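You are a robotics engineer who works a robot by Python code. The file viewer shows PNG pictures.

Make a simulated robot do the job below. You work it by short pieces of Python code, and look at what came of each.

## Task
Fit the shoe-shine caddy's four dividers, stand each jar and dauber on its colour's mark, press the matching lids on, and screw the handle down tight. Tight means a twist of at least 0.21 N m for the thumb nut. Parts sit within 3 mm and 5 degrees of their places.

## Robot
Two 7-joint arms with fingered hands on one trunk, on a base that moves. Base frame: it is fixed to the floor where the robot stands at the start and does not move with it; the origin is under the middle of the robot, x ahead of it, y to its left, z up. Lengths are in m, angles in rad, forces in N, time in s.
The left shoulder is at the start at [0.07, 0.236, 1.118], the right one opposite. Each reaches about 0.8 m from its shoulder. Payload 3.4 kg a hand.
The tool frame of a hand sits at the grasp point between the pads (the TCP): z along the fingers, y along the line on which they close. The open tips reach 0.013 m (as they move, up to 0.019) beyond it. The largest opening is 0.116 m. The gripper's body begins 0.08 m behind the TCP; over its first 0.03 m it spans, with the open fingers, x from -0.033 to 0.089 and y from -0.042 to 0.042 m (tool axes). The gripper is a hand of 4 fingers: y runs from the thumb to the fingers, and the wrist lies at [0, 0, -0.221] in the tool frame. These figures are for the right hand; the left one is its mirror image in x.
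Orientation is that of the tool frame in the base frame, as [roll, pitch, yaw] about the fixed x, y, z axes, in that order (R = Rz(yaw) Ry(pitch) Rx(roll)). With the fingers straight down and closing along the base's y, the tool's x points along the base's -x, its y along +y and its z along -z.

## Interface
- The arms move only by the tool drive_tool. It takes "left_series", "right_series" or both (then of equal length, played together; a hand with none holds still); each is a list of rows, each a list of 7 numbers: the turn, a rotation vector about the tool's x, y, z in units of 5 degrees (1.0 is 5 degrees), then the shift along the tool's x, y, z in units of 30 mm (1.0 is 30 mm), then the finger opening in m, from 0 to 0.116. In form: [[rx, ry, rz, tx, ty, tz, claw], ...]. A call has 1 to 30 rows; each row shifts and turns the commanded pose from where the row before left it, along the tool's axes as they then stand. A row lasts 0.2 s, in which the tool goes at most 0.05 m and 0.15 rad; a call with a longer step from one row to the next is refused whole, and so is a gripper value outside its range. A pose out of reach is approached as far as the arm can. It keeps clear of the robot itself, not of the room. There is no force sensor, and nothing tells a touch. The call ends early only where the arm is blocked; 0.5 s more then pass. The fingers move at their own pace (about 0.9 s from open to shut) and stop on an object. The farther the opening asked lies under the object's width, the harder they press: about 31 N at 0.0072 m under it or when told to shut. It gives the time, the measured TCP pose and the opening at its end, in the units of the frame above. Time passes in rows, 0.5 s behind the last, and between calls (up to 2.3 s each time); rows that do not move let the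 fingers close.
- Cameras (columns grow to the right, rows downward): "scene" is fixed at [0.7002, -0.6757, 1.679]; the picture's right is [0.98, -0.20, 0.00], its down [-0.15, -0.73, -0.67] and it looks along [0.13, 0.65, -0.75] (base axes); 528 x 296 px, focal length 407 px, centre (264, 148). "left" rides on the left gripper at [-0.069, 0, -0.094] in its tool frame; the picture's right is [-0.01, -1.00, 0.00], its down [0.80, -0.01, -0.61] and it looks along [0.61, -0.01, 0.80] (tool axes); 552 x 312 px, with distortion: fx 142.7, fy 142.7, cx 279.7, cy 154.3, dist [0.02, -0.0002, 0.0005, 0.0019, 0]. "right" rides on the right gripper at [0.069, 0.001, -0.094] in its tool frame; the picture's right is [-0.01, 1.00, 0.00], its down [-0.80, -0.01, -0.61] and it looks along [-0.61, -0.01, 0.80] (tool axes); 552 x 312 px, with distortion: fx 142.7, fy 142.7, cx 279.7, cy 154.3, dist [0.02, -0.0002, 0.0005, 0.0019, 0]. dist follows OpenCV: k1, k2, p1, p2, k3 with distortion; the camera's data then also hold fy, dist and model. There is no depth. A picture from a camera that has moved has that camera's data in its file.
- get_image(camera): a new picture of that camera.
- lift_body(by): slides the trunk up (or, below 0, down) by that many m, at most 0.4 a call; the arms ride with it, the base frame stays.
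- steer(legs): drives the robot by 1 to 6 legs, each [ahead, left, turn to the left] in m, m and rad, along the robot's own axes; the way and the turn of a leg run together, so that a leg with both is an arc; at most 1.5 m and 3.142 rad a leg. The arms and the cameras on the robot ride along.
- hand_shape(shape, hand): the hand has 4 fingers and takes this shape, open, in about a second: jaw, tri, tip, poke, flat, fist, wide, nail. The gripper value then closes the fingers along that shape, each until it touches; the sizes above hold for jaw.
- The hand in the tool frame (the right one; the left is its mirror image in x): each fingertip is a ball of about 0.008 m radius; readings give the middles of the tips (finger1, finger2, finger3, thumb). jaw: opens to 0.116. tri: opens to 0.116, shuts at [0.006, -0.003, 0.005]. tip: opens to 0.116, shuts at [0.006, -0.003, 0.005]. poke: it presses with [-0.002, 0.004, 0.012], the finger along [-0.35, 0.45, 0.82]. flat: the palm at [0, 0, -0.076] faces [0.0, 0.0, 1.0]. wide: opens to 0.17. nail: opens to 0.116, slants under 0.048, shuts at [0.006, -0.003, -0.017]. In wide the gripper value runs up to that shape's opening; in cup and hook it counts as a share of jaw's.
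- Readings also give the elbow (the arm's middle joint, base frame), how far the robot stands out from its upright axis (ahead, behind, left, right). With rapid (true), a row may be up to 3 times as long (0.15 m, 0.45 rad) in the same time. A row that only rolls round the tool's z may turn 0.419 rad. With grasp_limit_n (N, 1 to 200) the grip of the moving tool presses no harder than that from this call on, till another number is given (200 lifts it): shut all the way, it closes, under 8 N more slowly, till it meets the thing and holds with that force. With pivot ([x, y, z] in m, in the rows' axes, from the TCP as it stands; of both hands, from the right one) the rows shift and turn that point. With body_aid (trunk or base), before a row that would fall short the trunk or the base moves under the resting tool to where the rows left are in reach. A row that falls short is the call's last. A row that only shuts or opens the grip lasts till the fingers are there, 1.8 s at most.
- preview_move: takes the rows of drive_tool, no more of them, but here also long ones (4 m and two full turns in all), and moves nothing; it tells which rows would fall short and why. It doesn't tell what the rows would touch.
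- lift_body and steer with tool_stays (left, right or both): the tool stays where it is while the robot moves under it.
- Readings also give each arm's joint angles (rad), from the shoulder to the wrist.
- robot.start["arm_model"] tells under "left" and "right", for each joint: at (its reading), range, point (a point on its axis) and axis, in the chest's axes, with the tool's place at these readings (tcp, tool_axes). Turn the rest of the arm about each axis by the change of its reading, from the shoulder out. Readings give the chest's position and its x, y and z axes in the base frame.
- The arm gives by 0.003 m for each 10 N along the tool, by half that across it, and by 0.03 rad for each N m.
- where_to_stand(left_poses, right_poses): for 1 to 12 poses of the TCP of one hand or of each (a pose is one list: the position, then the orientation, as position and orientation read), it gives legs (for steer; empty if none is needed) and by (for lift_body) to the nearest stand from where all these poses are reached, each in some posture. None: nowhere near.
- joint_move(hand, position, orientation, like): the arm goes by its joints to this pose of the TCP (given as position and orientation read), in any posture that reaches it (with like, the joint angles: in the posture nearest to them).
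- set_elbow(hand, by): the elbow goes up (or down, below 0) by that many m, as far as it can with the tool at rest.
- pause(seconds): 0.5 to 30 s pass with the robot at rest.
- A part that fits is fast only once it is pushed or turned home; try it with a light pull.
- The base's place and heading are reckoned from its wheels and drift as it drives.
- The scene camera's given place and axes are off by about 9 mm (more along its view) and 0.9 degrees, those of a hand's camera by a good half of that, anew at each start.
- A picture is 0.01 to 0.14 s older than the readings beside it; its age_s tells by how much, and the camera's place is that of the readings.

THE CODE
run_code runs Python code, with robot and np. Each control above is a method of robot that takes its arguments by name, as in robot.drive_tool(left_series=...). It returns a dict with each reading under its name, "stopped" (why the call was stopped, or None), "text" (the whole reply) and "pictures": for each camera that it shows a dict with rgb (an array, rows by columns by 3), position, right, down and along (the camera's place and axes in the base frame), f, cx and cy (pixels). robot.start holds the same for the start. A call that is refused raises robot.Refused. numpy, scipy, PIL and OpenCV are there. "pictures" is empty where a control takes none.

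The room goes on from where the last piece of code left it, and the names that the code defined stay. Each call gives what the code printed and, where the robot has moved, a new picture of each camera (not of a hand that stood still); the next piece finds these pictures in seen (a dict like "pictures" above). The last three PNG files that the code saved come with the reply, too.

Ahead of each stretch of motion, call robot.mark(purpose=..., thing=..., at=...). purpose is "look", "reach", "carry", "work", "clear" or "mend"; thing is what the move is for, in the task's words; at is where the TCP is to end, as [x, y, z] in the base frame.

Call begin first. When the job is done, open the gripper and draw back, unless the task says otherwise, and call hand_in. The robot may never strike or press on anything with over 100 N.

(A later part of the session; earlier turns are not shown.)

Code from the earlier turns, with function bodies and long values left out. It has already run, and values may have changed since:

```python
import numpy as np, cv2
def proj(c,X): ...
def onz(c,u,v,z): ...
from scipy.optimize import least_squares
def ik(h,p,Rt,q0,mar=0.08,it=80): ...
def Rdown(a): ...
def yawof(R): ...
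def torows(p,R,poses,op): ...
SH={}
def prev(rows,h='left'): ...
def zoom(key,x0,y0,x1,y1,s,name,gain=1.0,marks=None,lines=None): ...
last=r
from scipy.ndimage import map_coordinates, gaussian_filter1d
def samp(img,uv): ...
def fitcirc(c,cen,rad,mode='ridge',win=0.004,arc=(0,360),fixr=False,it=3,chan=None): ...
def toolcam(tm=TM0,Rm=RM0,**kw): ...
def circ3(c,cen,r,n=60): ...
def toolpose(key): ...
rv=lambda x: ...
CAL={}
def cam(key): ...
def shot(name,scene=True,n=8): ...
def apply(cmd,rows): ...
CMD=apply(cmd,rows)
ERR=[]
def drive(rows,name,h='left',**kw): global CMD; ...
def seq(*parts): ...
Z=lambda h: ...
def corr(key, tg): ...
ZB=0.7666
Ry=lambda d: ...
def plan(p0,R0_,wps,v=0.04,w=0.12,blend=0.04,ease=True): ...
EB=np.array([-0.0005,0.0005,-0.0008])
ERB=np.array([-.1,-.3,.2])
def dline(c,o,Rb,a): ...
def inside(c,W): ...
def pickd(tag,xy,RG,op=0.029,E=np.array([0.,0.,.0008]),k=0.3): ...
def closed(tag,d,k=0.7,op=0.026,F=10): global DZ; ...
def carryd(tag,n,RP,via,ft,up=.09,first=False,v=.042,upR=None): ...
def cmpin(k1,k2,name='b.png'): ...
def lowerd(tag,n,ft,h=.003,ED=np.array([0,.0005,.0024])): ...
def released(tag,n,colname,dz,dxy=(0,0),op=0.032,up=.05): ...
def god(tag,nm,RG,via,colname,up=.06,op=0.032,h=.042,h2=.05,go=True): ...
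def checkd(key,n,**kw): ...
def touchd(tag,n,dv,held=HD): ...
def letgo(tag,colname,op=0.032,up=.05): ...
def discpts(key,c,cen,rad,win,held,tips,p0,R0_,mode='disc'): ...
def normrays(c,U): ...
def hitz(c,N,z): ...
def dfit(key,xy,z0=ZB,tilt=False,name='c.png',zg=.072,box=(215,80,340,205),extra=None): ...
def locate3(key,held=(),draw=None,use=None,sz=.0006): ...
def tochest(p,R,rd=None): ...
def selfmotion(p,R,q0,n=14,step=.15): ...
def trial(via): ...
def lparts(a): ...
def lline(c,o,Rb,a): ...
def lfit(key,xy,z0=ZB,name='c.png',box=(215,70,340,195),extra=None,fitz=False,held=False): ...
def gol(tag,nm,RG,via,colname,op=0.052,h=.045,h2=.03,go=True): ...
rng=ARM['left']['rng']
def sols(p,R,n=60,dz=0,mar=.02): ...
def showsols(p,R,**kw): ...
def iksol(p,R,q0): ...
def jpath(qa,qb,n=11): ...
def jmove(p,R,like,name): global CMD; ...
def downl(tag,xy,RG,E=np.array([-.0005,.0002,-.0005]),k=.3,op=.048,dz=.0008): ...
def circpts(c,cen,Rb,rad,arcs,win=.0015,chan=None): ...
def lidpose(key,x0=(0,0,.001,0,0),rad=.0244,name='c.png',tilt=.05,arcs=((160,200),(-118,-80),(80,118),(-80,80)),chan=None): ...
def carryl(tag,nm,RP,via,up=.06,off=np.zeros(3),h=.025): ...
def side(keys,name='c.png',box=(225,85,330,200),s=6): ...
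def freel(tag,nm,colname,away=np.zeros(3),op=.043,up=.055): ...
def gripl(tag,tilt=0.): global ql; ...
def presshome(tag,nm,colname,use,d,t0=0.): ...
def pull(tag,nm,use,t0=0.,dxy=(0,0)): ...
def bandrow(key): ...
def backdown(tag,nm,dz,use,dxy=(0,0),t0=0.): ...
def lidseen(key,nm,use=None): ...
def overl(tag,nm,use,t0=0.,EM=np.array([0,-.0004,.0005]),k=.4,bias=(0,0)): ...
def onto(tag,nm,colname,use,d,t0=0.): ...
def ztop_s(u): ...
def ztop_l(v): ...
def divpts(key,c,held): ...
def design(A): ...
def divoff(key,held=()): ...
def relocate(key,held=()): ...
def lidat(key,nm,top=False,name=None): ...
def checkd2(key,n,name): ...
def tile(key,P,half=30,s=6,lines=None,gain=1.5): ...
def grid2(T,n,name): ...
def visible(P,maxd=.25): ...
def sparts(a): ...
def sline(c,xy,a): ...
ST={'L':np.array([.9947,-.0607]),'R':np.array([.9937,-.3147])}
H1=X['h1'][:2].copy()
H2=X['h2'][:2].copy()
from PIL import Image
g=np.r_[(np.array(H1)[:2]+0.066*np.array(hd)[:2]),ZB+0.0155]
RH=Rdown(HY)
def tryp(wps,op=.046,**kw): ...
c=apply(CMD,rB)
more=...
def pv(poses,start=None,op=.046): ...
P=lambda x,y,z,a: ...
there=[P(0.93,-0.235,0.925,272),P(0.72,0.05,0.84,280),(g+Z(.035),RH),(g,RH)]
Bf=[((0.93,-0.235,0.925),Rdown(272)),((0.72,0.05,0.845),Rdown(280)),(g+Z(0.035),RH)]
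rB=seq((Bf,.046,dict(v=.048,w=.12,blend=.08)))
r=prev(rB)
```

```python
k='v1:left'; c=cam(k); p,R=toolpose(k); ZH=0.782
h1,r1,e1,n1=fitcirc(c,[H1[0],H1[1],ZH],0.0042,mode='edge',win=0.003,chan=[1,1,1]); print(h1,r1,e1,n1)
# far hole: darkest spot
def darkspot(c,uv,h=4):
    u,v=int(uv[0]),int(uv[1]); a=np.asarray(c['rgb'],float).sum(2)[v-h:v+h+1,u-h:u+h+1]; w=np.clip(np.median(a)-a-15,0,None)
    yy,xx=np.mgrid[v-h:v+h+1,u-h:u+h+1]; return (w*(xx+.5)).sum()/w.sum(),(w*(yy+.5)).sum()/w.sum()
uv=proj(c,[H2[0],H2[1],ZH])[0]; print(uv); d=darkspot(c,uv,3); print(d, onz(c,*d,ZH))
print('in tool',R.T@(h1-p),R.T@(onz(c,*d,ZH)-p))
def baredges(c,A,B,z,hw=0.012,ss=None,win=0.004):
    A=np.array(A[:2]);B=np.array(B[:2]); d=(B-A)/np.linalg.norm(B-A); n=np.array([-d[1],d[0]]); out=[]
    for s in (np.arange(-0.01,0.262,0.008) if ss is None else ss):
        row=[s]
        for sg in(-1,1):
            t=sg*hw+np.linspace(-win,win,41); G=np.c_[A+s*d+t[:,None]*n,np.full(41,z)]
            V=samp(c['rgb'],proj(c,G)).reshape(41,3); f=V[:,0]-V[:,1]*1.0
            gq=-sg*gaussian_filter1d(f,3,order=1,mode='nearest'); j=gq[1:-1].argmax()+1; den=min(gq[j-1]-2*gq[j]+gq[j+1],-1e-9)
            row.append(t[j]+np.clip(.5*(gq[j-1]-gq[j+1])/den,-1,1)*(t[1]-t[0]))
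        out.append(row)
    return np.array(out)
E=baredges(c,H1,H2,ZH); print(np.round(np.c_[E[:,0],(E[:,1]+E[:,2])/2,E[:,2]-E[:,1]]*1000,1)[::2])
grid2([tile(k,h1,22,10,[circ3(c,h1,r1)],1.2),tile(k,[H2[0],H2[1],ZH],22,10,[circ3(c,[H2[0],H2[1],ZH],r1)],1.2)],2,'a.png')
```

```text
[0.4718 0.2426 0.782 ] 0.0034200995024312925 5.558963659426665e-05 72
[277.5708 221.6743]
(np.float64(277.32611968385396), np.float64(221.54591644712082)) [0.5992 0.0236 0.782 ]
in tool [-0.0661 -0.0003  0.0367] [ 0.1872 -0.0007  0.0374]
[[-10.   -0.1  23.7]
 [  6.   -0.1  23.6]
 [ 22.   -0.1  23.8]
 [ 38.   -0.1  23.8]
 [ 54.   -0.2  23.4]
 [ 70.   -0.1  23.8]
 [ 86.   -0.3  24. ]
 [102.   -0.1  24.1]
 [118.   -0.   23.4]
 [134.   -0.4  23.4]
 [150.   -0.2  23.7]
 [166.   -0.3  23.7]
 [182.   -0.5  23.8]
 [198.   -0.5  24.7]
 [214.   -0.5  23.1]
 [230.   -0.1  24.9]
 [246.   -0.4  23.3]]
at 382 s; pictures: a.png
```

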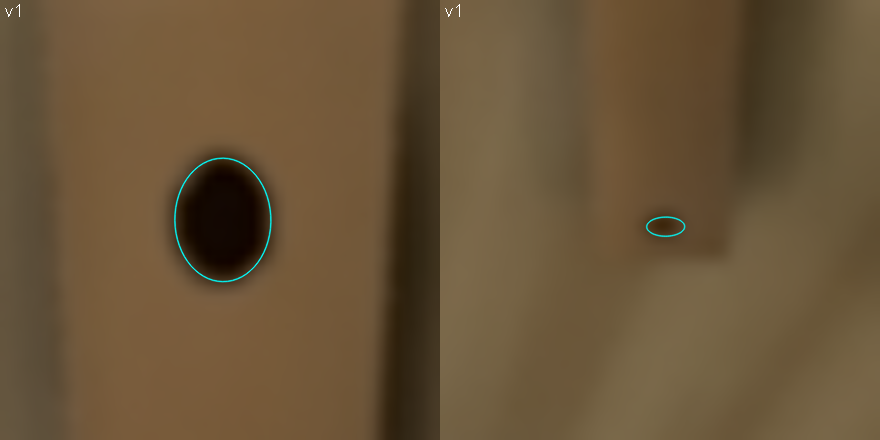

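```python
tg=(np.r_[p[:2]+(R@np.array([0,-0.0004,0]))[:2],ZB+0.0158],Rdown(300.2))
aim=corr('v1:left',tg); print(aim[0]-CMD[0])
rows=seq(([aim],[.044,.040,.038,.038],dict(v=.016)),('grip',.038))
print(len(rows)); r=prev(rows)
if 'every row' in r['text']:
    drive(rows,'v2'); shot('v2',scene=False)
    c=cam('v2:left'); p,R=toolpose('v2:left')
    h1,r1,e1,n1=fitcirc(c,[H1[0],H1[1],ZH],0.0036,mode='edge',win=0.003,chan=[1,1,1]); print(h1,r1,R.T@(h1-p))
    d=darkspot(c,proj(c,[H2[0],H2[1],ZH])[0],3); print(R.T@(onz(c,*d,ZH)-p))
```

```text
[ 0.0003  0.0002 -0.0365]
5
preview: every row is in reach
left fingertips at the last pose, as now bent (base frame): [[0.469, 0.187, 0.777], [0.488, 0.154, 0.776], [0.542, 0.185, 0.776], [0.523, 0.217, 0.776]]
t 383.5 stop None p [0.504  0.1871 0.782 ] yaw 300.13 lean [ 0.05 -0.04] w 0.0387 q [0.48, 1.59, -2.478, 1.747, -1.243, -0.456, 0.393] elb [0.6309, 0.1752, 1.2799] chest [0.4541, -0.3052, 1.3016]
   meas-cmd [-1.6  1.4  1.4] [-0.15 -0.18 -0.24]
v2 pose [0.5047 0.1866 0.782 ] yaw 300.14 lean [ 0.   -0.04] tips [[-0.0194, 0.0274, 0.0047], [0.0187, 0.0269, 0.0055], [0.0192, -0.0266, 0.0038], [-0.019, -0.0283, 0.0037]]
[0.4721 0.2425 0.782 ] 0.0035507545897010846 [-0.0647  0.0002 -0.0001]
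[ 0.186  -0.0007  0.0001]
at 383 s; pictures: scene, left
```

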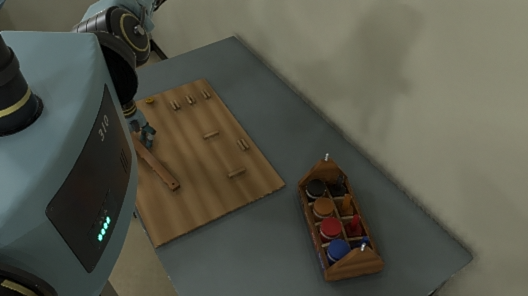

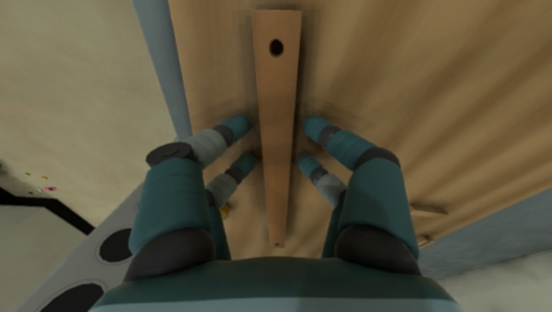

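```python
drive([[0,0,0,0,0,0,0.0],[0,0,0,0,0,0,0.0]],'v3',grasp_limit_n=20); shot('v3',scene=False)
robot.mark(purpose='carry',thing='handle',at=[0.9944,-0.1257,0.90])
rows=seq(([(CMD[0]+Z(.04),CMD[1])],0.0,dict(v=.016)))
r=prev(rows)
if 'every row' in r['text'] and last['left_gripper_width']>0.015:
    drive(rows,'v4'); shot('v4')
    Image.fromarray(np.clip(SH['v4:left']['rgb'],0,255).astype(np.uint8)).resize((1656,936),Image.BICUBIC).save('l.png')
```

```text
t 384.7 stop None p [0.5037 0.1866 0.7816] yaw 300.13 lean [-0.05 -0.1 ] w 0.0208 q [0.48, 1.588, -2.478, 1.747, -1.243, -0.454, 0.394] elb [0.6309, 0.1752, 1.2799] chest [0.4539, -0.3052, 1.3015]
   meas-cmd [-1.9  0.9  1. ] [-0.21 -0.08 -0.24]
v3 pose [0.5044 0.1861 0.7816] yaw 300.14 lean [-0.07 -0.11] tips [[-0.0192, 0.0172, 0.0033], [0.019, 0.0175, 0.0041], [0.0188, -0.0172, 0.004], [-0.0193, -0.0167, 0.0041]]
preview: every row is in reach
left fingertips at the last pose, as now bent (base frame): [[0.481, 0.194, 0.817], [0.5, 0.161, 0.817], [0.53, 0.178, 0.817], [0.51, 0.211, 0.817]]
t 386.2 stop None p [0.5033 0.1864 0.8218] yaw 300.18 lean [-0.17  0.1 ] w 0.0214 q [0.199, 1.754, -2.183, 1.885, -1.295, -0.417, 0.358] elb [0.6218, 0.1762, 1.3258] chest [0.4544, -0.3047, 1.3005]
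   meas-cmd [-2.3  0.7  1.2] [-0.01  0.04 -0.18]
v4 pose [0.5041 0.1874 0.8218] yaw 300.17 lean [-0.13  0.06] tips [[-0.0192, 0.0172, 0.0033], [0.019, 0.0175, 0.0041], [0.0188, -0.0172, 0.004], [-0.0193, -0.0167, 0.0041]]
at 386 s; pictures: scene, left, l.png
```

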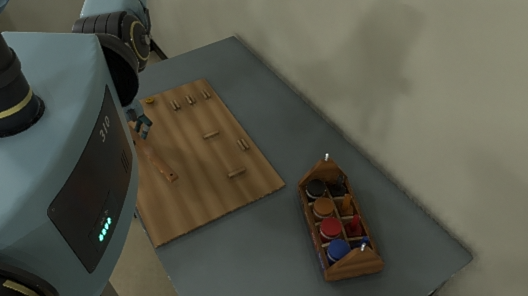

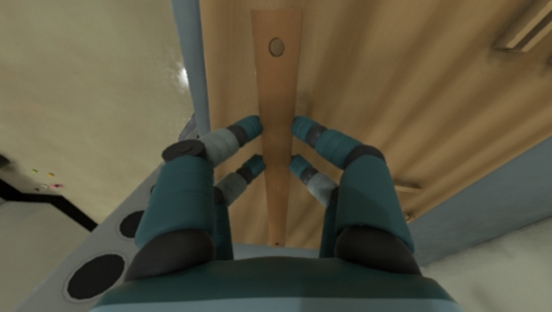

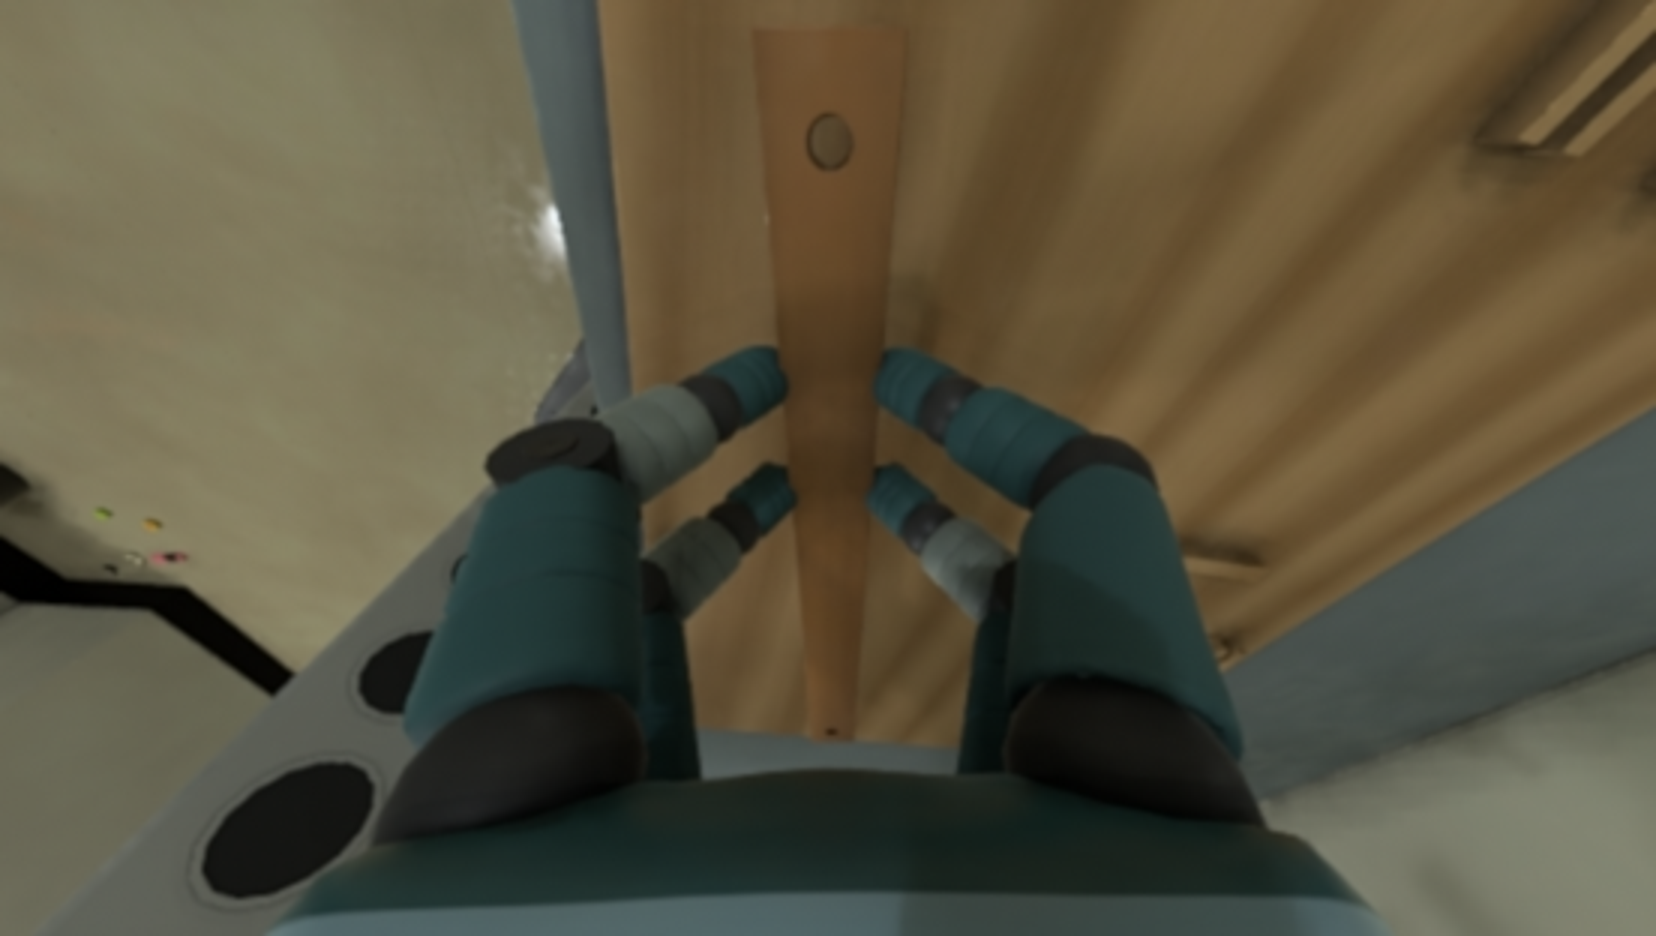

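```python
def farhole(key,uv0=(277.2,244.5)):
    a=np.asarray(SH[key]['rgb'],float).sum(2); u,v=int(uv0[0]),int(uv0[1])
    sub=a[v-4:v+5,u-4:u+5]; yy,xx=np.mgrid[v-4:v+5,u-4:u+5]+.5
    j=np.unravel_index(np.argmin(gaussian_filter1d(sub,1,axis=1)[2:-2,2:-2]),(5,5)); m=(abs(yy-yy[j[0]+2,0])<1.6)&(abs(xx-xx[0,j[1]+2])<3.6)
    f=lambda x:(x[0]+x[6]*(xx-x[2])+x[7]*(yy-x[3])-x[1]*np.exp(-(xx-x[2])**2/2/x[4]**2-(yy-x[3])**2/2/x[5]**2)-sub)[m]
    o=least_squares(f,[np.median(sub),60,xx[0,j[1]+2],yy[j[0]+2,0],1.3,.8,0,0]); return o.x[2:4],o.x
for k in ['v2:left','v3:left','v4:left']:
    tc=toolcam(CAL['tm'],CAL['Rm'],rgb=SH[k]['rgb'])
    uv,x=farhole(k); print(k,'far',np.round(uv,2),np.round(x,1),np.round(onz(tc,*uv,0.0),4))
    if k!='v4:left': h,r_,e,n=fitcirc(tc,[-0.0647,0,0],0.0036,mode='edge',win=0.002,chan=[1,1,1]); print('  near',np.round(h,4),r_,e,n)
    h,r_,e,n=fitcirc(tc,[-0.0647,0,0],0.0040,mode='edge',win=0.0015,chan=[1,0,0]); print('  near',np.round(h,4),r_,e,n)
    E=baredges(tc,[-0.0647,0],[0.19,0],0.0,ss=np.r_[np.arange(-.012,.04,.004),np.arange(.11,.25,.01)]); print(np.round(np.c_[E[:,0],(E[:,1]+E[:,2])/2,E[:,2]-E[:,1]]*1000,1).T)
T=[zoom(k,247,5,307,65,8,'a.png',1.2) for k in ['v2:left','v3:left','v4:left']]+[zoom(k,262,225,292,255,16,'a.png',1.2) for k in ['v2:left','v3:left','v4:left']]
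grid2(T,3,'a.png')
```

```text
v2:left far [277.07 244.52] [206.3 111.9 277.1 244.5   1.8   1.1  -3.8  -1.5] [ 0.1856 -0.0004  0.    ]
  near [-0.0647  0.0002  0.    ] 0.0035545019323543043 0.00010316633160218258 71
  near [-0.0647  0.0001  0.    ] 0.0035509116473716076 9.060978516646002e-05 72
[[-12.   -8.   -4.    0.    4.    8.   12.   16.   20.   24.   28.   32.   36.  110.  120.  130.  140.  150.  160.  170.  180.  190.  200.  210.  220.  230.
  240.  250. ]
 [  0.1  -0.1  -0.1  -0.1  -0.1  -0.1  -0.1  -0.1  -0.1  -0.2  -0.3  -0.2  -0.1  -0.1  -0.4  -0.4  -0.4  -0.6  -0.5  -0.5  -0.4  -0.5  -0.5  -0.7  -0.3  -0.4
   -0.7  -0.4]
 [ 23.5  23.5  23.6  23.5  23.6  23.5  23.6  23.6  23.6  23.3  23.5  23.6  23.6  23.4  23.1  23.7  24.1  23.6  23.7  23.2  23.1  23.7  22.7  23.5  23.4  23.7
   23.4  22.4]]
v3:left far [277.11 244.76] [209.4 130.8 277.1 244.8   1.6   1.   -3.9  -1.5] [ 0.1866 -0.0004  0.    ]
  near [-0.065  -0.0001  0.    ] 0.00352890413132991 7.272214339989645e-05 72
  near [-0.065  -0.0001  0.    ] 0.0035527619980391836 7.74403308543292e-05 72
[[-12.   -8.   -4.    0.    4.    8.   12.   16.   20.   24.   28.   32.   36.  110.  120.  130.  140.  150.  160.  170.  180.  190.  200.  210.  220.  230.
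  240.  250. ]
 [ -0.2  -0.2  -0.3  -0.3  -0.3  -0.4  -0.3  -0.3  -0.3  -0.2  -0.6  -0.4  -0.3  -0.7  -0.6  -0.7  -0.8  -0.7  -0.7  -0.9  -0.6  -0.9  -0.6  -0.9  -0.6  -0.4
   -0.8  -0.5]
 [ 23.7  23.8  23.7  23.8  23.8  23.6  23.9  23.7  23.7  23.8  23.5  23.7  24.5  23.1  23.5  23.9  23.7  23.8  23.5  23.9  23.6  23.8  22.9  23.7  22.9  23.4
   23.1  22.4]]
v4:left far [277.11 243.98] [211.7 120.5 277.1 244.    1.5   0.9  -4.4  -4.6] [ 0.1835 -0.0004 -0.    ]
  near [-0.0649 -0.0001  0.    ] 0.004051349025318398 5.179346272705292e-05 72
[[-12.   -8.   -4.    0.    4.    8.   12.   16.   20.   24.   28.   32.   36.  110.  120.  130.  140.  150.  160.  170.  180.  190.  200.  210.  220.  230.
  240.  250. ]
 [  0.1   0.   -0.   -0.1  -0.2  -0.1  -0.2  -0.1  -0.1  -0.1  -0.2  -0.5  -0.2  -1.2  -0.5  -1.   -0.7  -0.5  -0.9  -0.6  -0.4  -0.6  -0.7  -0.3  -0.6  -1.2
   -0.3  -1. ]
 [ 23.7  23.7  23.4  23.7  23.5  23.6  23.4  23.6  23.5  23.3  23.1  22.4  24.6  21.4  23.1  23.   23.3  23.5  22.7  22.9  22.9  22.8  23.   22.8  22.5  24.5
   21.5  23.5]]
at 386 s; pictures: a.png
```

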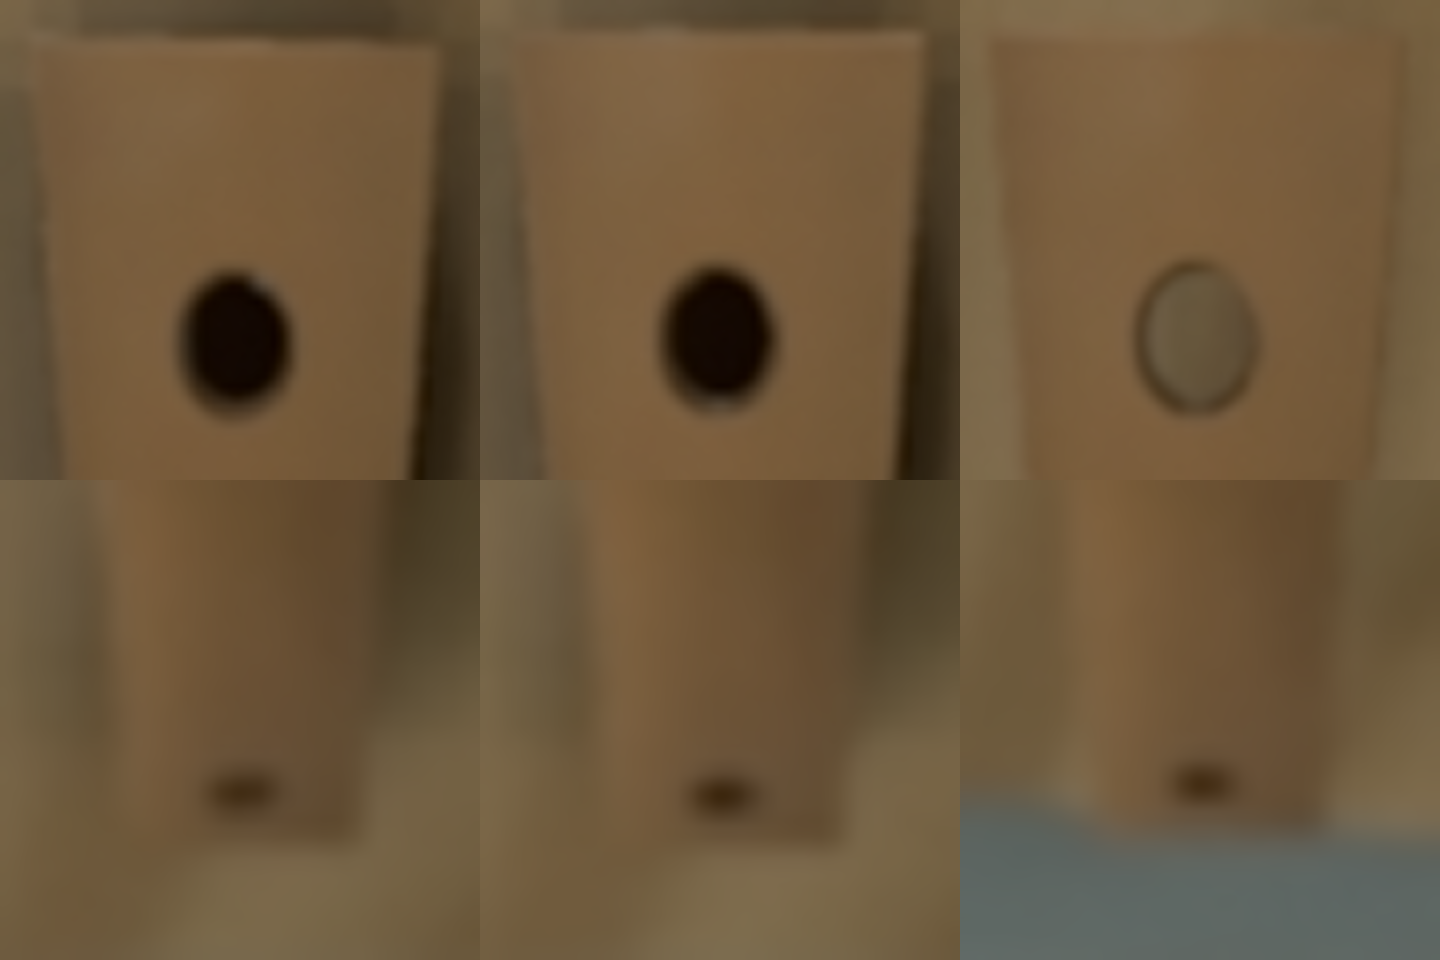

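```python
NH=np.array([-0.0649,-0.0001,0.0]); FH=np.array([0.189,-0.0005,0.001])
SL=np.r_[ST['L'][:2],0]; SR=np.r_[ST['R'][:2],0]; print(ST)
yawS=np.degrees(np.arctan2(*(SR-SL)[[1,0]]))%360; print(yawS,np.linalg.norm(SR-SL))
RS=Rdown(yawS-0.09)   # bar line is turned +0.09 deg (base sense) from tool x
print(RS@(FH-NH)/0.2539,(SR-SL)/np.linalg.norm(SR-SL))
pS=SL-RS@NH; pS[2]=0; print(pS)
pre=pS+np.array([-0.022,0,0.938])
for name,wps in dict(a=[P(0.72,0.0,0.87,282),P(0.82,-0.1257,0.938,271),(pre,RS)],b=[P(0.68,0.05,0.87,287),P(0.82,-0.09,0.938,273),(pre,RS)],c=[P(0.80,-0.06,0.938,275),(pre,RS)]).items():
    rows=seq((wps,0.0,dict(v=.042,w=.1,blend=.1))); c_=apply(CMD,rows)
    more=torows(*c_,[(pS+Z(.93),RS),(pS+Z(.90),RS)],0.0); r=robot.preview_move(left_series=rows+more); print(name,len(rows),r['text'].split('\n')[0])
```

```text
{'L': array([ 0.9947, -0.0607]), 'R': array([ 0.9937, -0.3147])}
269.774427230366 0.2540019684963091
[-0.0039 -1.     -0.0039] [-0.0039 -1.      0.    ]
[ 0.9942 -0.1256  0.    ]
a 18 every row is in reach
b 18 left hand would fall short: row 20 (row 20: joint 1, 2 at its end (1 is at the shoulder); short by 0.015 m and 0.0 rad; another posture of the arm reaches the last pose; with body_aid the robot looks for a place from which the rows are in reach)
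c 18 left hand would fall short: row 20 (row 20: joint 1, 2 at its end (1 is at the shoulder); short by 0.015 m and 0.0 rad; another posture of the arm reaches the last pose; with body_aid the robot looks for a place from which the rows are in reach)
at 386 s; pictures: scene
```

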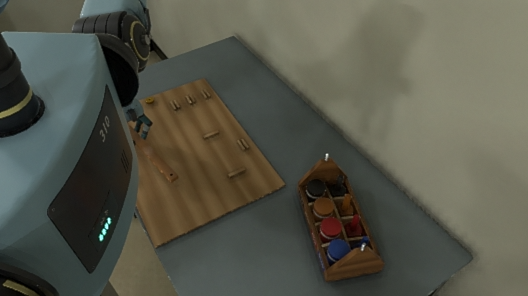

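```python
def simpath(wps,q0=None,start=None,show=2,**kw):
    q=np.array(last['left_joint angles'] if q0 is None else q0); poses=plan(*(start or CMD),wps,**kw)
    for i,(p,R) in enumerate(poses):
        pc,Rc,C=tochest(p,R); q,e,pts=ik('left',pc,Rc,q,mar=.02)
        if i%show==0 or i==len(poses)-1: print(i,np.round(p,3),np.round(q,2),'elb',np.round(C@pts[3]+last['chest position'],2),'e %.4f'%e)
    return q
for wps in ([P(0.72,0.0,0.87,282),P(0.82,-0.1257,0.938,271),(pre,RS),(pS+Z(.90),RS)],[P(0.80,-0.06,0.938,275),(pre,RS),(pS+Z(.90),RS)]):
    simpath(wps,v=.02,w=.1,blend=.1,show=3); print()
```

```text
0 [0.514 0.179 0.822] [ 0.21  1.78 -2.15  1.93 -1.21 -0.38  0.26] elb [0.62 0.18 1.33] e 0.0000
3 [0.557 0.141 0.833] [ 0.11  1.85 -1.91  2.1  -0.74 -0.32 -0.26] elb [0.63 0.17 1.35] e 0.0000
6 [0.601 0.103 0.843] [-0.11  1.89 -1.56  2.23 -0.29 -0.36 -0.67] elb [0.65 0.17 1.36] e 0.0000
9 [0.645 0.065 0.853] [-0.29  1.92 -1.22  2.32  0.1  -0.42 -0.97] elb [0.67 0.16 1.36] e 0.0000
12 [0.688 0.026 0.864] [-0.42  1.94 -0.9   2.38  0.44 -0.51 -1.23] elb [0.69 0.15 1.36] e 0.0000
15 [ 0.728 -0.014  0.88 ] [-0.51  1.92 -0.6   2.41  0.73 -0.64 -1.45] elb [0.7  0.15 1.36] e 0.0000
18 [ 0.764 -0.056  0.9  ] [-0.6   1.81 -0.27  2.41  0.96 -0.87 -1.66] elb [0.69 0.16 1.33] e 0.0001
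21 [ 0.801 -0.096  0.922] [-1.02  1.86  0.33  2.36  1.13 -0.98 -1.72] elb [0.73 0.14 1.32] e 0.0001
24 [ 0.852 -0.12   0.935] [-1.08  2.06  0.48  2.21  1.36 -0.92 -1.81] elb [0.77 0.1  1.34] e 0.0000
27 [ 0.91  -0.126  0.938] [-1.13  2.18  0.56  1.99  1.56 -0.89 -1.99] elb [0.79 0.08 1.35] e 0.0001
30 [ 0.968 -0.126  0.934] [-1.13  2.4   0.47  1.73  1.87 -0.77 -2.23] elb [0.81 0.03 1.37] e 0.0001
33 [ 0.991 -0.126  0.906] [-1.13  2.55  0.32  1.64  2.1  -0.61 -2.37] elb [ 0.83 -0.    1.37] e 0.0141
35 [ 0.994 -0.126  0.9  ] [-1.13  2.55  0.3   1.64  2.1  -0.59 -2.38] elb [ 0.83 -0.    1.37] e 0.0204

0 [0.514 0.179 0.824] [ 0.21  1.78 -2.15  1.93 -1.22 -0.38  0.26] elb [0.62 0.18 1.33] e 0.0000
3 [0.557 0.143 0.841] [ 0.1   1.88 -1.9   2.11 -0.77 -0.31 -0.23] elb [0.63 0.17 1.36] e 0.0000
6 [0.6   0.107 0.858] [-0.14  1.95 -1.56  2.27 -0.36 -0.34 -0.59] elb [0.65 0.16 1.37] e 0.0000
9 [0.643 0.071 0.875] [-0.34  2.03 -1.21  2.38 -0.03 -0.38 -0.81] elb [0.68 0.15 1.39] e 0.0000
12 [0.686 0.035 0.893] [-0.51  2.14 -0.87  2.45  0.26 -0.4  -0.95] elb [0.71 0.12 1.4 ] e 0.0000
15 [ 0.729 -0.001  0.91 ] [-0.65  2.31 -0.56  2.47  0.51 -0.37 -1.  ] elb [0.75 0.08 1.42] e 0.0000
18 [ 0.775 -0.035  0.925] [-0.74  2.55 -0.33  2.43  0.75 -0.26 -1.02] elb [0.78 0.02 1.45] e 0.0001
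21 [ 0.824 -0.065  0.934] [-0.75  2.55 -0.15  2.3   1.44 -0.31 -1.65] elb [0.78 0.02 1.45] e 0.0000
24 [ 0.878 -0.089  0.938] [-0.82  2.51  0.03  2.12  1.78 -0.45 -1.99] elb [0.79 0.02 1.43] e 0.0000
27 [ 0.933 -0.11   0.938] [-0.95  2.49  0.22  1.9   1.94 -0.59 -2.18] elb [0.81 0.02 1.41] e 0.0000
30 [ 0.98  -0.125  0.924] [-1.13  2.52  0.36  1.65  2.05 -0.67 -2.33] elb [0.82 0.   1.37] e 0.0000
33 [ 0.993 -0.126  0.902] [-1.13  2.55  0.31  1.64  2.1  -0.6  -2.38] elb [ 0.83 -0.    1.37] e 0.0184
34 [ 0.994 -0.126  0.9  ] [-1.13  2.55  0.3   1.64  2.1  -0.59 -2.38] elb [ 0.83 -0.    1.37] e 0.0204
at 386 s; pictures: none, as the robot has not moved
```

```python
selfmotion(CMD[0],CMD[1],np.array(last['left_joint angles']),n=10,step=.1)
def simend(wps,q0=None,**kw):
    q=np.array(last['left_joint angles'] if q0 is None else q0); poses=plan(*CMD,wps,v=.02,w=.1,blend=.1); mx=0; mm=9; step=0
    for i,(p,R) in enumerate(poses):
        pc,Rc,C=tochest(p,R); qn,e,pts=ik('left',pc,Rc,q,mar=.02); step=max(step,np.abs(qn-q).max()); q=qn; mx=max(mx,e); mm=min(mm,np.min(np.minimum(q-rng[:,0],rng[:,1]-q)))
    return np.round(q,2),round(mx,4),round(mm,2),round(step,2)
for wps in ([P(0.72,0.0,0.83,282),P(0.82,-0.1257,0.938,271),(pre,RS),(pS+Z(.90),RS)],
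            [P(0.80,0.15,0.85,290),P(0.90,0.0,0.938,275),(pre,RS),(pS+Z(.90),RS)],
            [P(0.70,0.25,0.83,295),P(0.86,0.1,0.85,280),P(0.90,-0.05,0.938,271),(pre,RS),(pS+Z(.90),RS)],
            [P(0.80,-0.05,0.83,272),P(0.86,-0.1257,0.938,270),(pre,RS),(pS+Z(.90),RS)]):
    print(simend(wps))
```

```text
[ 0.73  1.9  -2.57  1.89 -1.26 -0.24  0.18] [0.576 0.181 1.339]
[ 0.64  1.86 -2.51  1.89 -1.28 -0.28  0.23] [0.587 0.181 1.336]
[ 0.5   1.81 -2.41  1.89 -1.28 -0.33  0.28] [0.602 0.181 1.331]
[ 0.35  1.78 -2.3   1.89 -1.28 -0.37  0.31] [0.613 0.18  1.327]
[ 0.2   1.76 -2.18  1.89 -1.28 -0.41  0.34] start
[ 0.05  1.74 -2.05  1.89 -1.27 -0.43  0.36] [0.629 0.178 1.321]
[-0.1   1.73 -1.92  1.89 -1.26 -0.46  0.38] [0.636 0.177 1.318]
[-0.24  1.72 -1.79  1.89 -1.26 -0.48  0.39] [0.641 0.176 1.315]
[-0.39  1.72 -1.65  1.89 -1.25 -0.5   0.41] [0.646 0.175 1.313]
[-0.54  1.72 -1.52  1.89 -1.25 -0.52  0.42] [0.651 0.173 1.31 ]
[-0.69  1.72 -1.39  1.89 -1.24 -0.54  0.43] [0.656 0.172 1.307]
[-0.84  1.73 -1.26  1.89 -1.24 -0.56  0.45] [0.661 0.171 1.304]
[-0.99  1.74 -1.13  1.89 -1.23 -0.58  0.46] [0.666 0.169 1.301]
[-1.13  1.75 -1.    1.89 -1.22 -0.6   0.48] [0.672 0.167 1.297]
[-1.15  1.75 -0.99  1.89 -1.22 -0.61  0.48] [0.673 0.166 1.296]
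(array([ 0.59,  0.8 , -0.74,  1.53,  0.95, -1.56, -2.44]), np.float64(0.0002), np.float64(0.16), np.float64(0.18))
(array([-1.13,  2.55,  0.3 ,  1.64, -1.04,  0.59,  0.76]), np.float64(0.0203), np.float64(0.02), np.float64(0.24))
(array([-1.11,  2.55, -0.02,  1.71, -2.84, -0.24,  2.54]), np.float64(0.158), np.float64(0.02), np.float64(0.28))
(array([ 0.58,  0.79, -0.72,  1.53,  0.94, -1.57, -2.45]), np.float64(0.0002), np.float64(0.28), np.float64(0.19))
at 386 s; pictures: none, as the robot has not moved
```

```python
wps=[P(0.77,-0.05,0.83,274),P(0.85,-0.1257,0.938,269.7),(pre,RS)]
print(simend(wps+[(pS+Z(.9),RS)]))
rows=seq((wps,0.0,dict(v=.04,w=.1,blend=.06))); c_=apply(CMD,rows)
more=torows(*c_,[(pS+Z(.93),RS),(pS+Z(.90),RS),(pS+Z(.87),RS)],0.0); r=robot.preview_move(left_series=rows+more); print(len(rows),r['text'].split('\n')[0])
if 'every row' in r['text']:
    drive(rows,'v5'); shot('v5')
    Image.fromarray(np.clip(SH['v5:left']['rgb'],0,255).astype(np.uint8)).resize((1656,936),Image.BICUBIC).save('l.png')
```

```text
(array([ 0.61,  0.82, -0.78,  1.53,  0.98, -1.54, -2.43]), np.float64(0.0002), np.float64(0.25), np.float64(0.19))
19 every row is in reach
t 390.4 stop None p [ 0.9714 -0.1252  0.9382] yaw 269.70 lean [-0.09 -0.11] w 0.0209 q [0.592, 0.927, -0.749, 1.742, 1.047, -1.611, -2.332] elb [0.7392, 0.0782, 1.1618] chest [0.4561, -0.3045, 1.3002]
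   meas-cmd [-0.8  0.4  0.2] [-0.11  0.09  0.02]
v5 pose [ 0.9724 -0.1247  0.938 ] yaw 269.70 lean [-0.05 -0.11] tips [[-0.0189, 0.0155, 0.0041], [0.0192, 0.0169, 0.0037], [0.0188, -0.0172, 0.004], [-0.0193, -0.0167, 0.0041]]
at 390 s; pictures: scene, left, l.png
```

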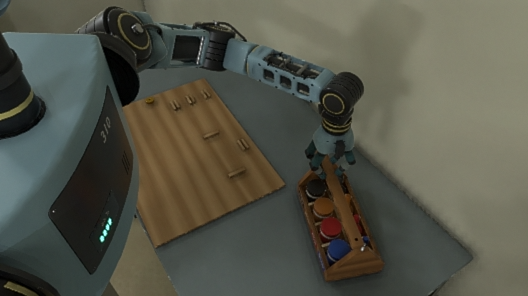

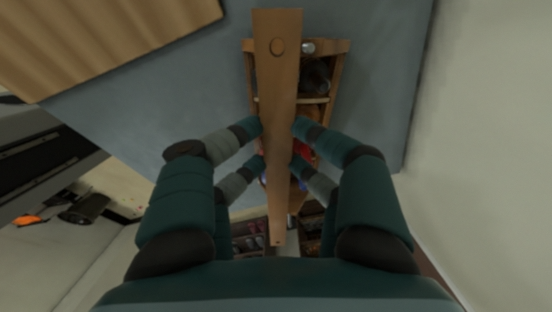

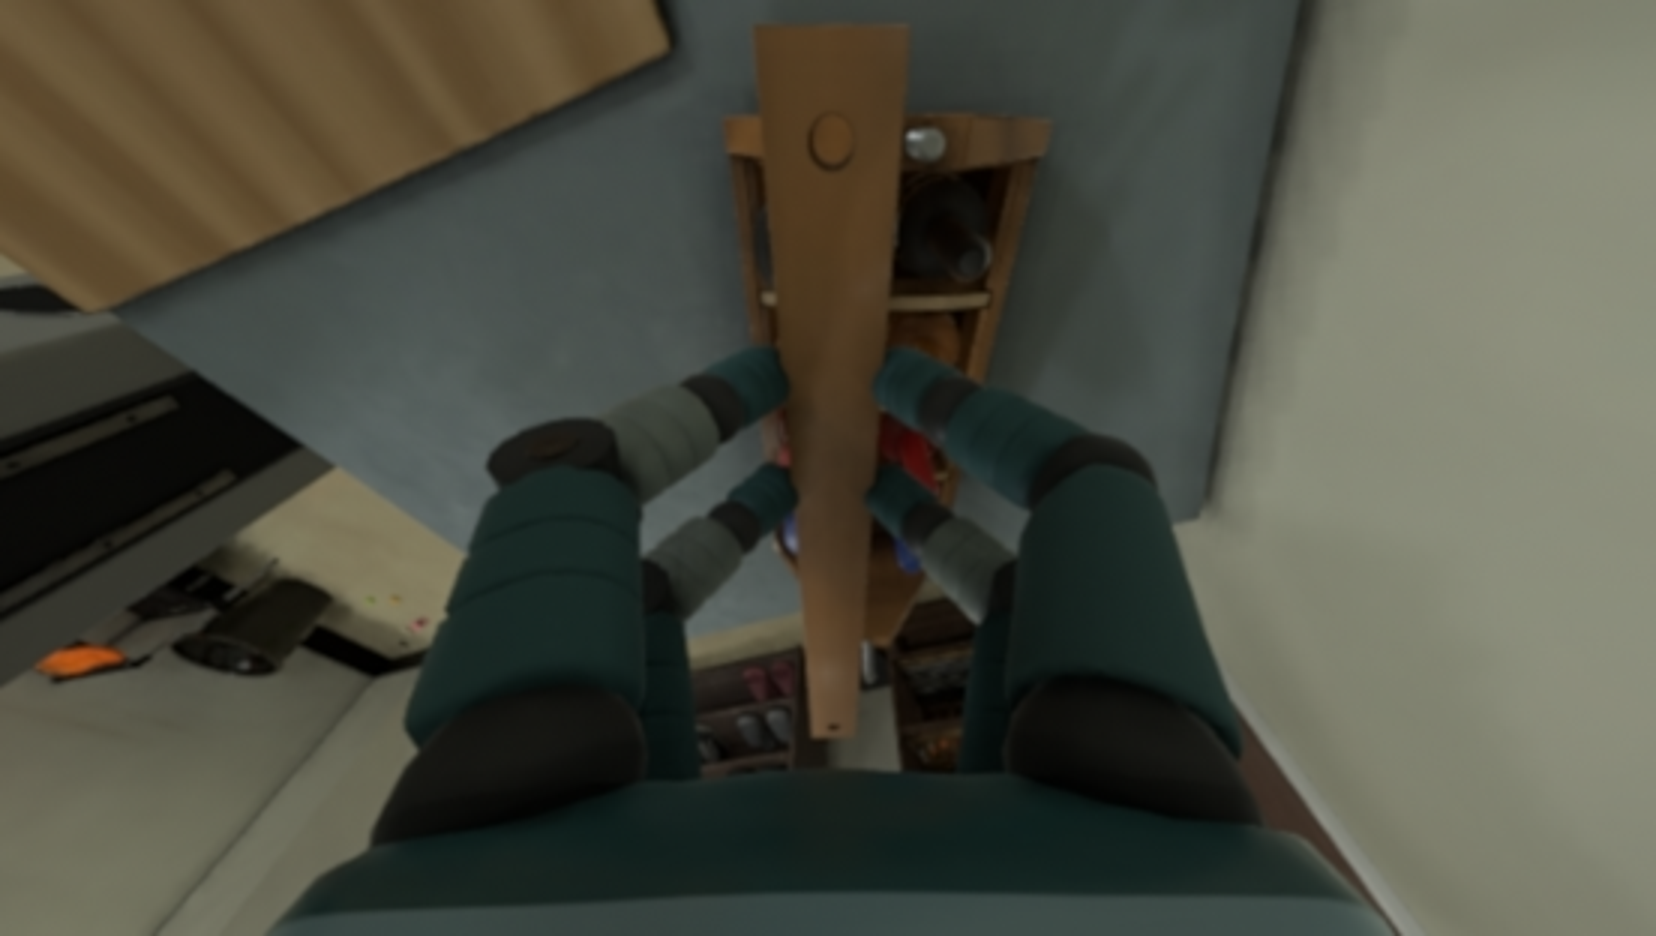

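```python
k='v5:left'; c=cam(k); p,R=toolpose(k); tc=toolcam(CAL['tm'],CAL['Rm'],rgb=SH[k]['rgb'])
uv,x=farhole(k,(277.3,242.5)); print('far',np.round(uv,2),np.round(x,1),np.round(onz(tc,*uv,0.0),4))
h,r_,e,n=fitcirc(tc,[-0.0649,0,0],0.0040,mode='edge',win=0.001,chan=[1,0,0]); print('  near',np.round(h,4),r_,e,n)
E=baredges(tc,[-0.0647,0],[0.19,0],0.0,ss=np.r_[np.arange(-.016,-.004,.002),np.arange(.19,.265,.01)]); print(np.round(np.c_[E[:,0],(E[:,1]+E[:,2])/2,E[:,2]-E[:,1]]*1000,1).T)
def studlines(c,xy,z0=0.886,z1=0.9085,r=.003):
    d=np.r_[xy[:2],0]-np.r_[c['position'][:2],0]; d/=np.linalg.norm(d); n=np.array([-d[1],d[0],0])
    return [circ3(c,[xy[0],xy[1],z0],r),circ3(c,[xy[0],xy[1],z1],r)]+[proj(c,[np.r_[xy[:2],z0]+s*r*n,np.r_[xy[:2],z1]+s*r*n]) for s in(-1,1)]
T=[tile(k,[*ST['L'],.9],16,15,studlines(c,ST['L']),1.3),tile(k,[*ST['R'],.9],16,15,studlines(c,ST['R']),1.3),tile(k,p+R@NH,16,15,[circ3(tc,h,r_)],1.3)]
T+=[tile(k,[*ST['L'],.9],16,15,None,1.3),tile(k,[*ST['R'],.9],16,15,None,1.3),tile(k,p+R@FH,16,15,None,1.3)]
grid2(T,3,'a.png')
print(CAL['tm'])
```

```text
far [277.8  242.47] [236.5 130.7 277.8 242.5   1.5   0.9  -3.6   2.8] [ 0.1779 -0.0015  0.    ]
  near [-0.0651 -0.0005  0.    ] 0.004276208437469263 8.00993771973603e-05 72
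[[-16.  -14.  -12.  -10.   -8.   -6.  190.  200.  210.  220.  230.  240.  250.  260. ]
 [ -2.6  -0.4  -0.3  -0.4  -0.4  -0.4  -1.5  -1.6  -1.2  -1.3  -1.4  -1.5  -1.7  -1.3]
 [ 23.1  23.8  24.1  24.1  24.2  24.1  23.8  23.2  23.6  22.7  23.   23.8  23.   23.5]]
[-0.067  -0.0007 -0.0926]
at 390 s; pictures: a.png
```

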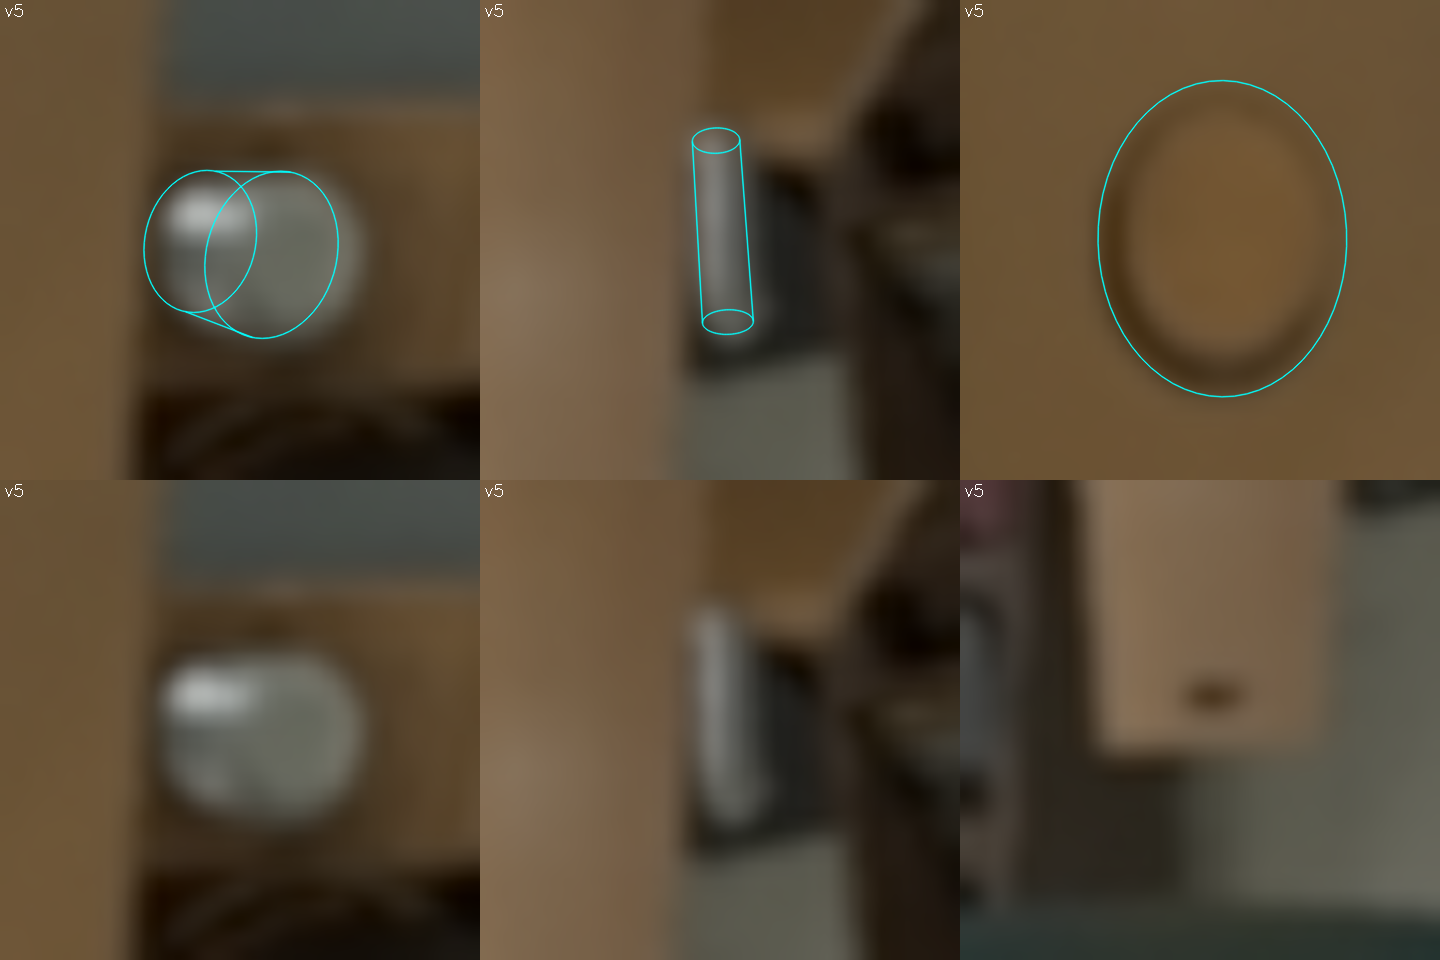

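```python
def studfit(c,xy,z0=0.886,z1=0.9085):
    # silhouette of the near stud seen from above: outer arc of its top, inner arc of its foot
    xy=np.array(xy[:2],float); rad=.003
    d=xy-c['position'][:2]; a0=np.degrees(np.arctan2(d[1],d[0]))
    for it in range(4):
        U1=circpts(c,np.r_[xy,z1],np.eye(3),rad,[(a0-85,a0+85)],win=.0018,chan=[0,0,-1]); U0=circpts(c,np.r_[xy,z0],np.eye(3),rad,[(a0+110,a0+250)],win=.0018,chan=[0,0,-1])
        Q=np.r_[np.array([onz(c,u,v,z1) for u,v in U1])[:,:2],np.array([onz(c,u,v,z0) for u,v in U0]).reshape(-1,3)[:,:2]]
        o=least_squares(lambda x:np.linalg.norm(Q-x[:2],axis=1)-x[2],np.r_[xy,rad],loss='cauchy',f_scale=.0002,x_scale=.001); xy=o.x[:2]; rad=o.x[2]
    return xy,rad,np.median(np.abs(o.fun)),len(U1),len(U0)
sl_=studfit(c,ST['L']); print(sl_,(sl_[0]-ST['L'])*1000)
# far stud: brightness profile across
def studprof(c,xy,zs,w=.008):
    t=np.linspace(-w,w,33); out=[]
    for z in zs:
        G=np.c_[xy[0]+t,np.full(33,xy[1]),np.full(33,z)]; out.append(samp(c['rgb'],proj(c,G)).reshape(33,3))
    return t,np.array(out)
t,V=studprof(c,ST['R'],np.arange(.894,.907,.002)); print(np.round(t*1000,1)); print(np.round(V.mean(0).T))
zs=np.arange(.900,.918,.001); print(np.round(samp(c['rgb'],proj(c,np.c_[np.full(len(zs),ST['R'][0]+.001),np.full(len(zs),ST['R'][1]),zs]))[:,1]),zs)
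# gable top corner R
T=[tile(k,[*ST['L'],.9],16,20,studlines(c,sl_[0],r=sl_[1]),1.3),tile(k,[*ST['R'],.9],16,20,studlines(c,ST['R']+[.001,0]),1.8)]
grid2(T,2,'a.png')
print(p,R.T@(np.r_[sl_[0],.9085]-p))
```

```text
(array([ 0.9957, -0.0609]), np.float64(0.0029270552291806307), np.float64(0.00010202476102778813), 57, 47) [ 1.0349 -0.2037]
[-8.  -7.5 -7.  -6.5 -6.  -5.5 -5.  -4.5 -4.  -3.5 -3.  -2.5 -2.  -1.5 -1.  -0.5  0.   0.5  1.   1.5  2.   2.5  3.   3.5  4.   4.5  5.   5.5  6.   6.5  7.
  7.5  8. ]
[[86. 85. 84. 81. 78. 74. 71. 70. 70. 70. 73. 78. 84. 89. 90. 86. 81. 76. 71. 65. 59. 53. 48. 43. 38. 33. 29. 25. 22. 20. 19. 18. 18.]
 [65. 65. 64. 63. 61. 58. 57. 58. 60. 62. 66. 73. 80. 87. 89. 85. 81. 76. 71. 65. 59. 54. 48. 43. 38. 33. 29. 25. 22. 20. 19. 18. 17.]
 [44. 45. 45. 44. 43. 43. 42. 45. 48. 52. 58. 65. 74. 81. 83. 80. 76. 72. 67. 61. 55. 49. 44. 39. 34. 30. 26. 22. 19. 17. 16. 15. 15.]]
[70. 70. 69. 69. 67. 66. 65. 64. 63. 59. 51. 39. 26. 29. 34. 47. 56. 62. 64.] [0.9   0.901 0.902 0.903 0.904 0.905 0.906 0.907 0.908 0.909 0.91  0.911 0.912 0.913 0.914 0.915 0.916 0.917 0.918]
[ 0.9724 -0.1247  0.938 ] [-0.064  -0.0231  0.0294]
at 390 s; pictures: a.png
```

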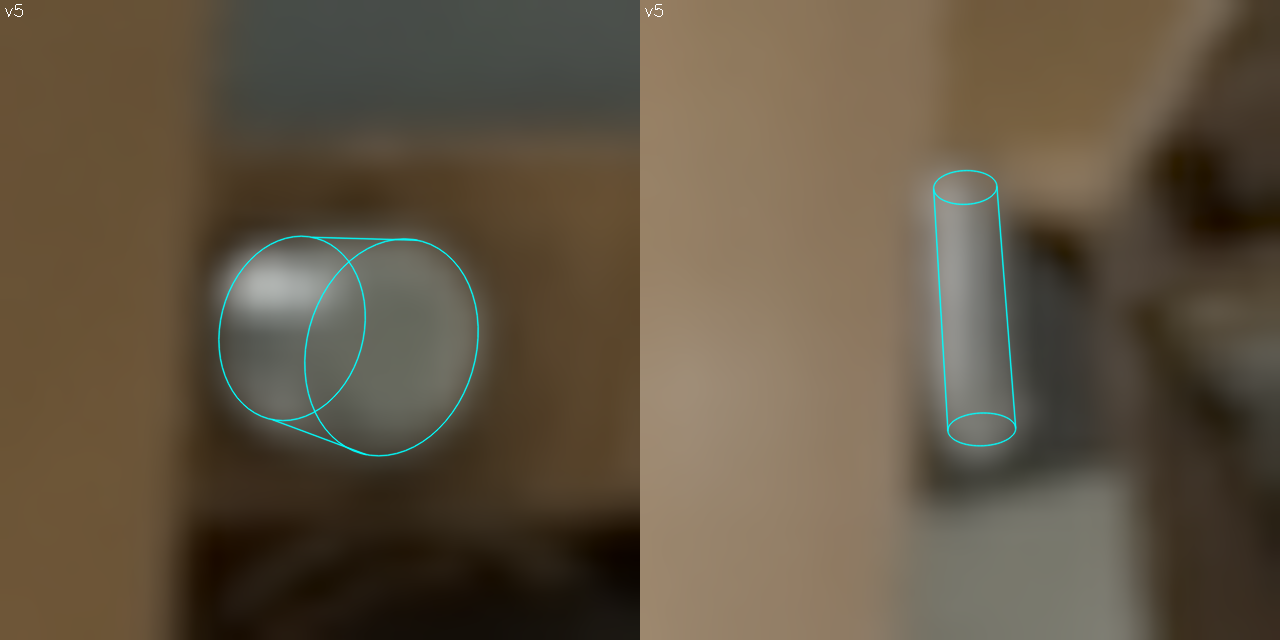

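```python
Rb=rv([0,0,np.radians(-0.237)])@Ry(-1.0); NHt=np.array([-0.0651,-0.0005,-0.0012]); NHb=NHt+Rb@np.array([0,0,0.0154])
RT=Rdown(269.66)@Ry(0.35)@Rb.T
tg=(np.r_[sl_[0],0.9085+0.004]-RT@NHb,RT); print(tg[0],yawof(RT))
aim=corr(k,tg); print(aim[0]-CMD[0])
rows=seq(([(aim[0]+Z(.004)+[-.003,0,0],aim[1]),aim],0.0,dict(v=.009,blend=.005))); print(len(rows))
r=prev(rows)
if 'every row' in r['text']:
    drive(rows,'v6'); shot('v6')
    k='v6:left'; c=cam(k); p,R=toolpose(k); tc=toolcam(CAL['tm'],CAL['Rm'],rgb=SH[k]['rgb'])
    uv,x=farhole(k,(277.3,242.5)); print('far',np.round(uv,2),np.round(onz(tc,*uv,0.0),4))
    T=[tile(k,p+R@NH,16,15,None,1.3),tile(k,[*ST['R'],.88],32,7.5,None,1.3),zoom('v6:scene',340,222,388,270,10,'a.png',1.3)]
    grid2(T,3,'a.png')
```

```text
[ 0.9946 -0.1259  0.9282] 269.4229341984478
[ 0.0222 -0.0012 -0.0098]
5
preview: every row is in reach
left fingertips at the last pose, as now bent (base frame): [[0.978, -0.107, 0.925], [0.978, -0.145, 0.926], [1.011, -0.146, 0.926], [1.011, -0.108, 0.925]]
t 391.7 stop None p [ 0.9937 -0.1275  0.9289] yaw 269.36 lean [ 0.19 -1.21] w 0.0209 q [0.634, 0.869, -0.761, 1.62, 1.035, -1.581, -2.405] elb [0.7533, 0.0652, 1.1573] chest [0.4563, -0.3046, 1.3002]
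   meas-cmd [-0.8 -0.7  0.7] [ 0.03 -0.15 -0.05]
v6 pose [ 0.9942 -0.1265  0.9293] yaw 269.32 lean [ 0.17 -1.18] tips [[-0.0189, 0.0155, 0.0041], [0.0192, 0.0169, 0.0037], [0.0188, -0.0172, 0.004], [-0.0193, -0.0167, 0.0041]]
far [277.59 242.49] [ 0.178  -0.0012  0.    ]
at 392 s; pictures: scene, left, a.png
```

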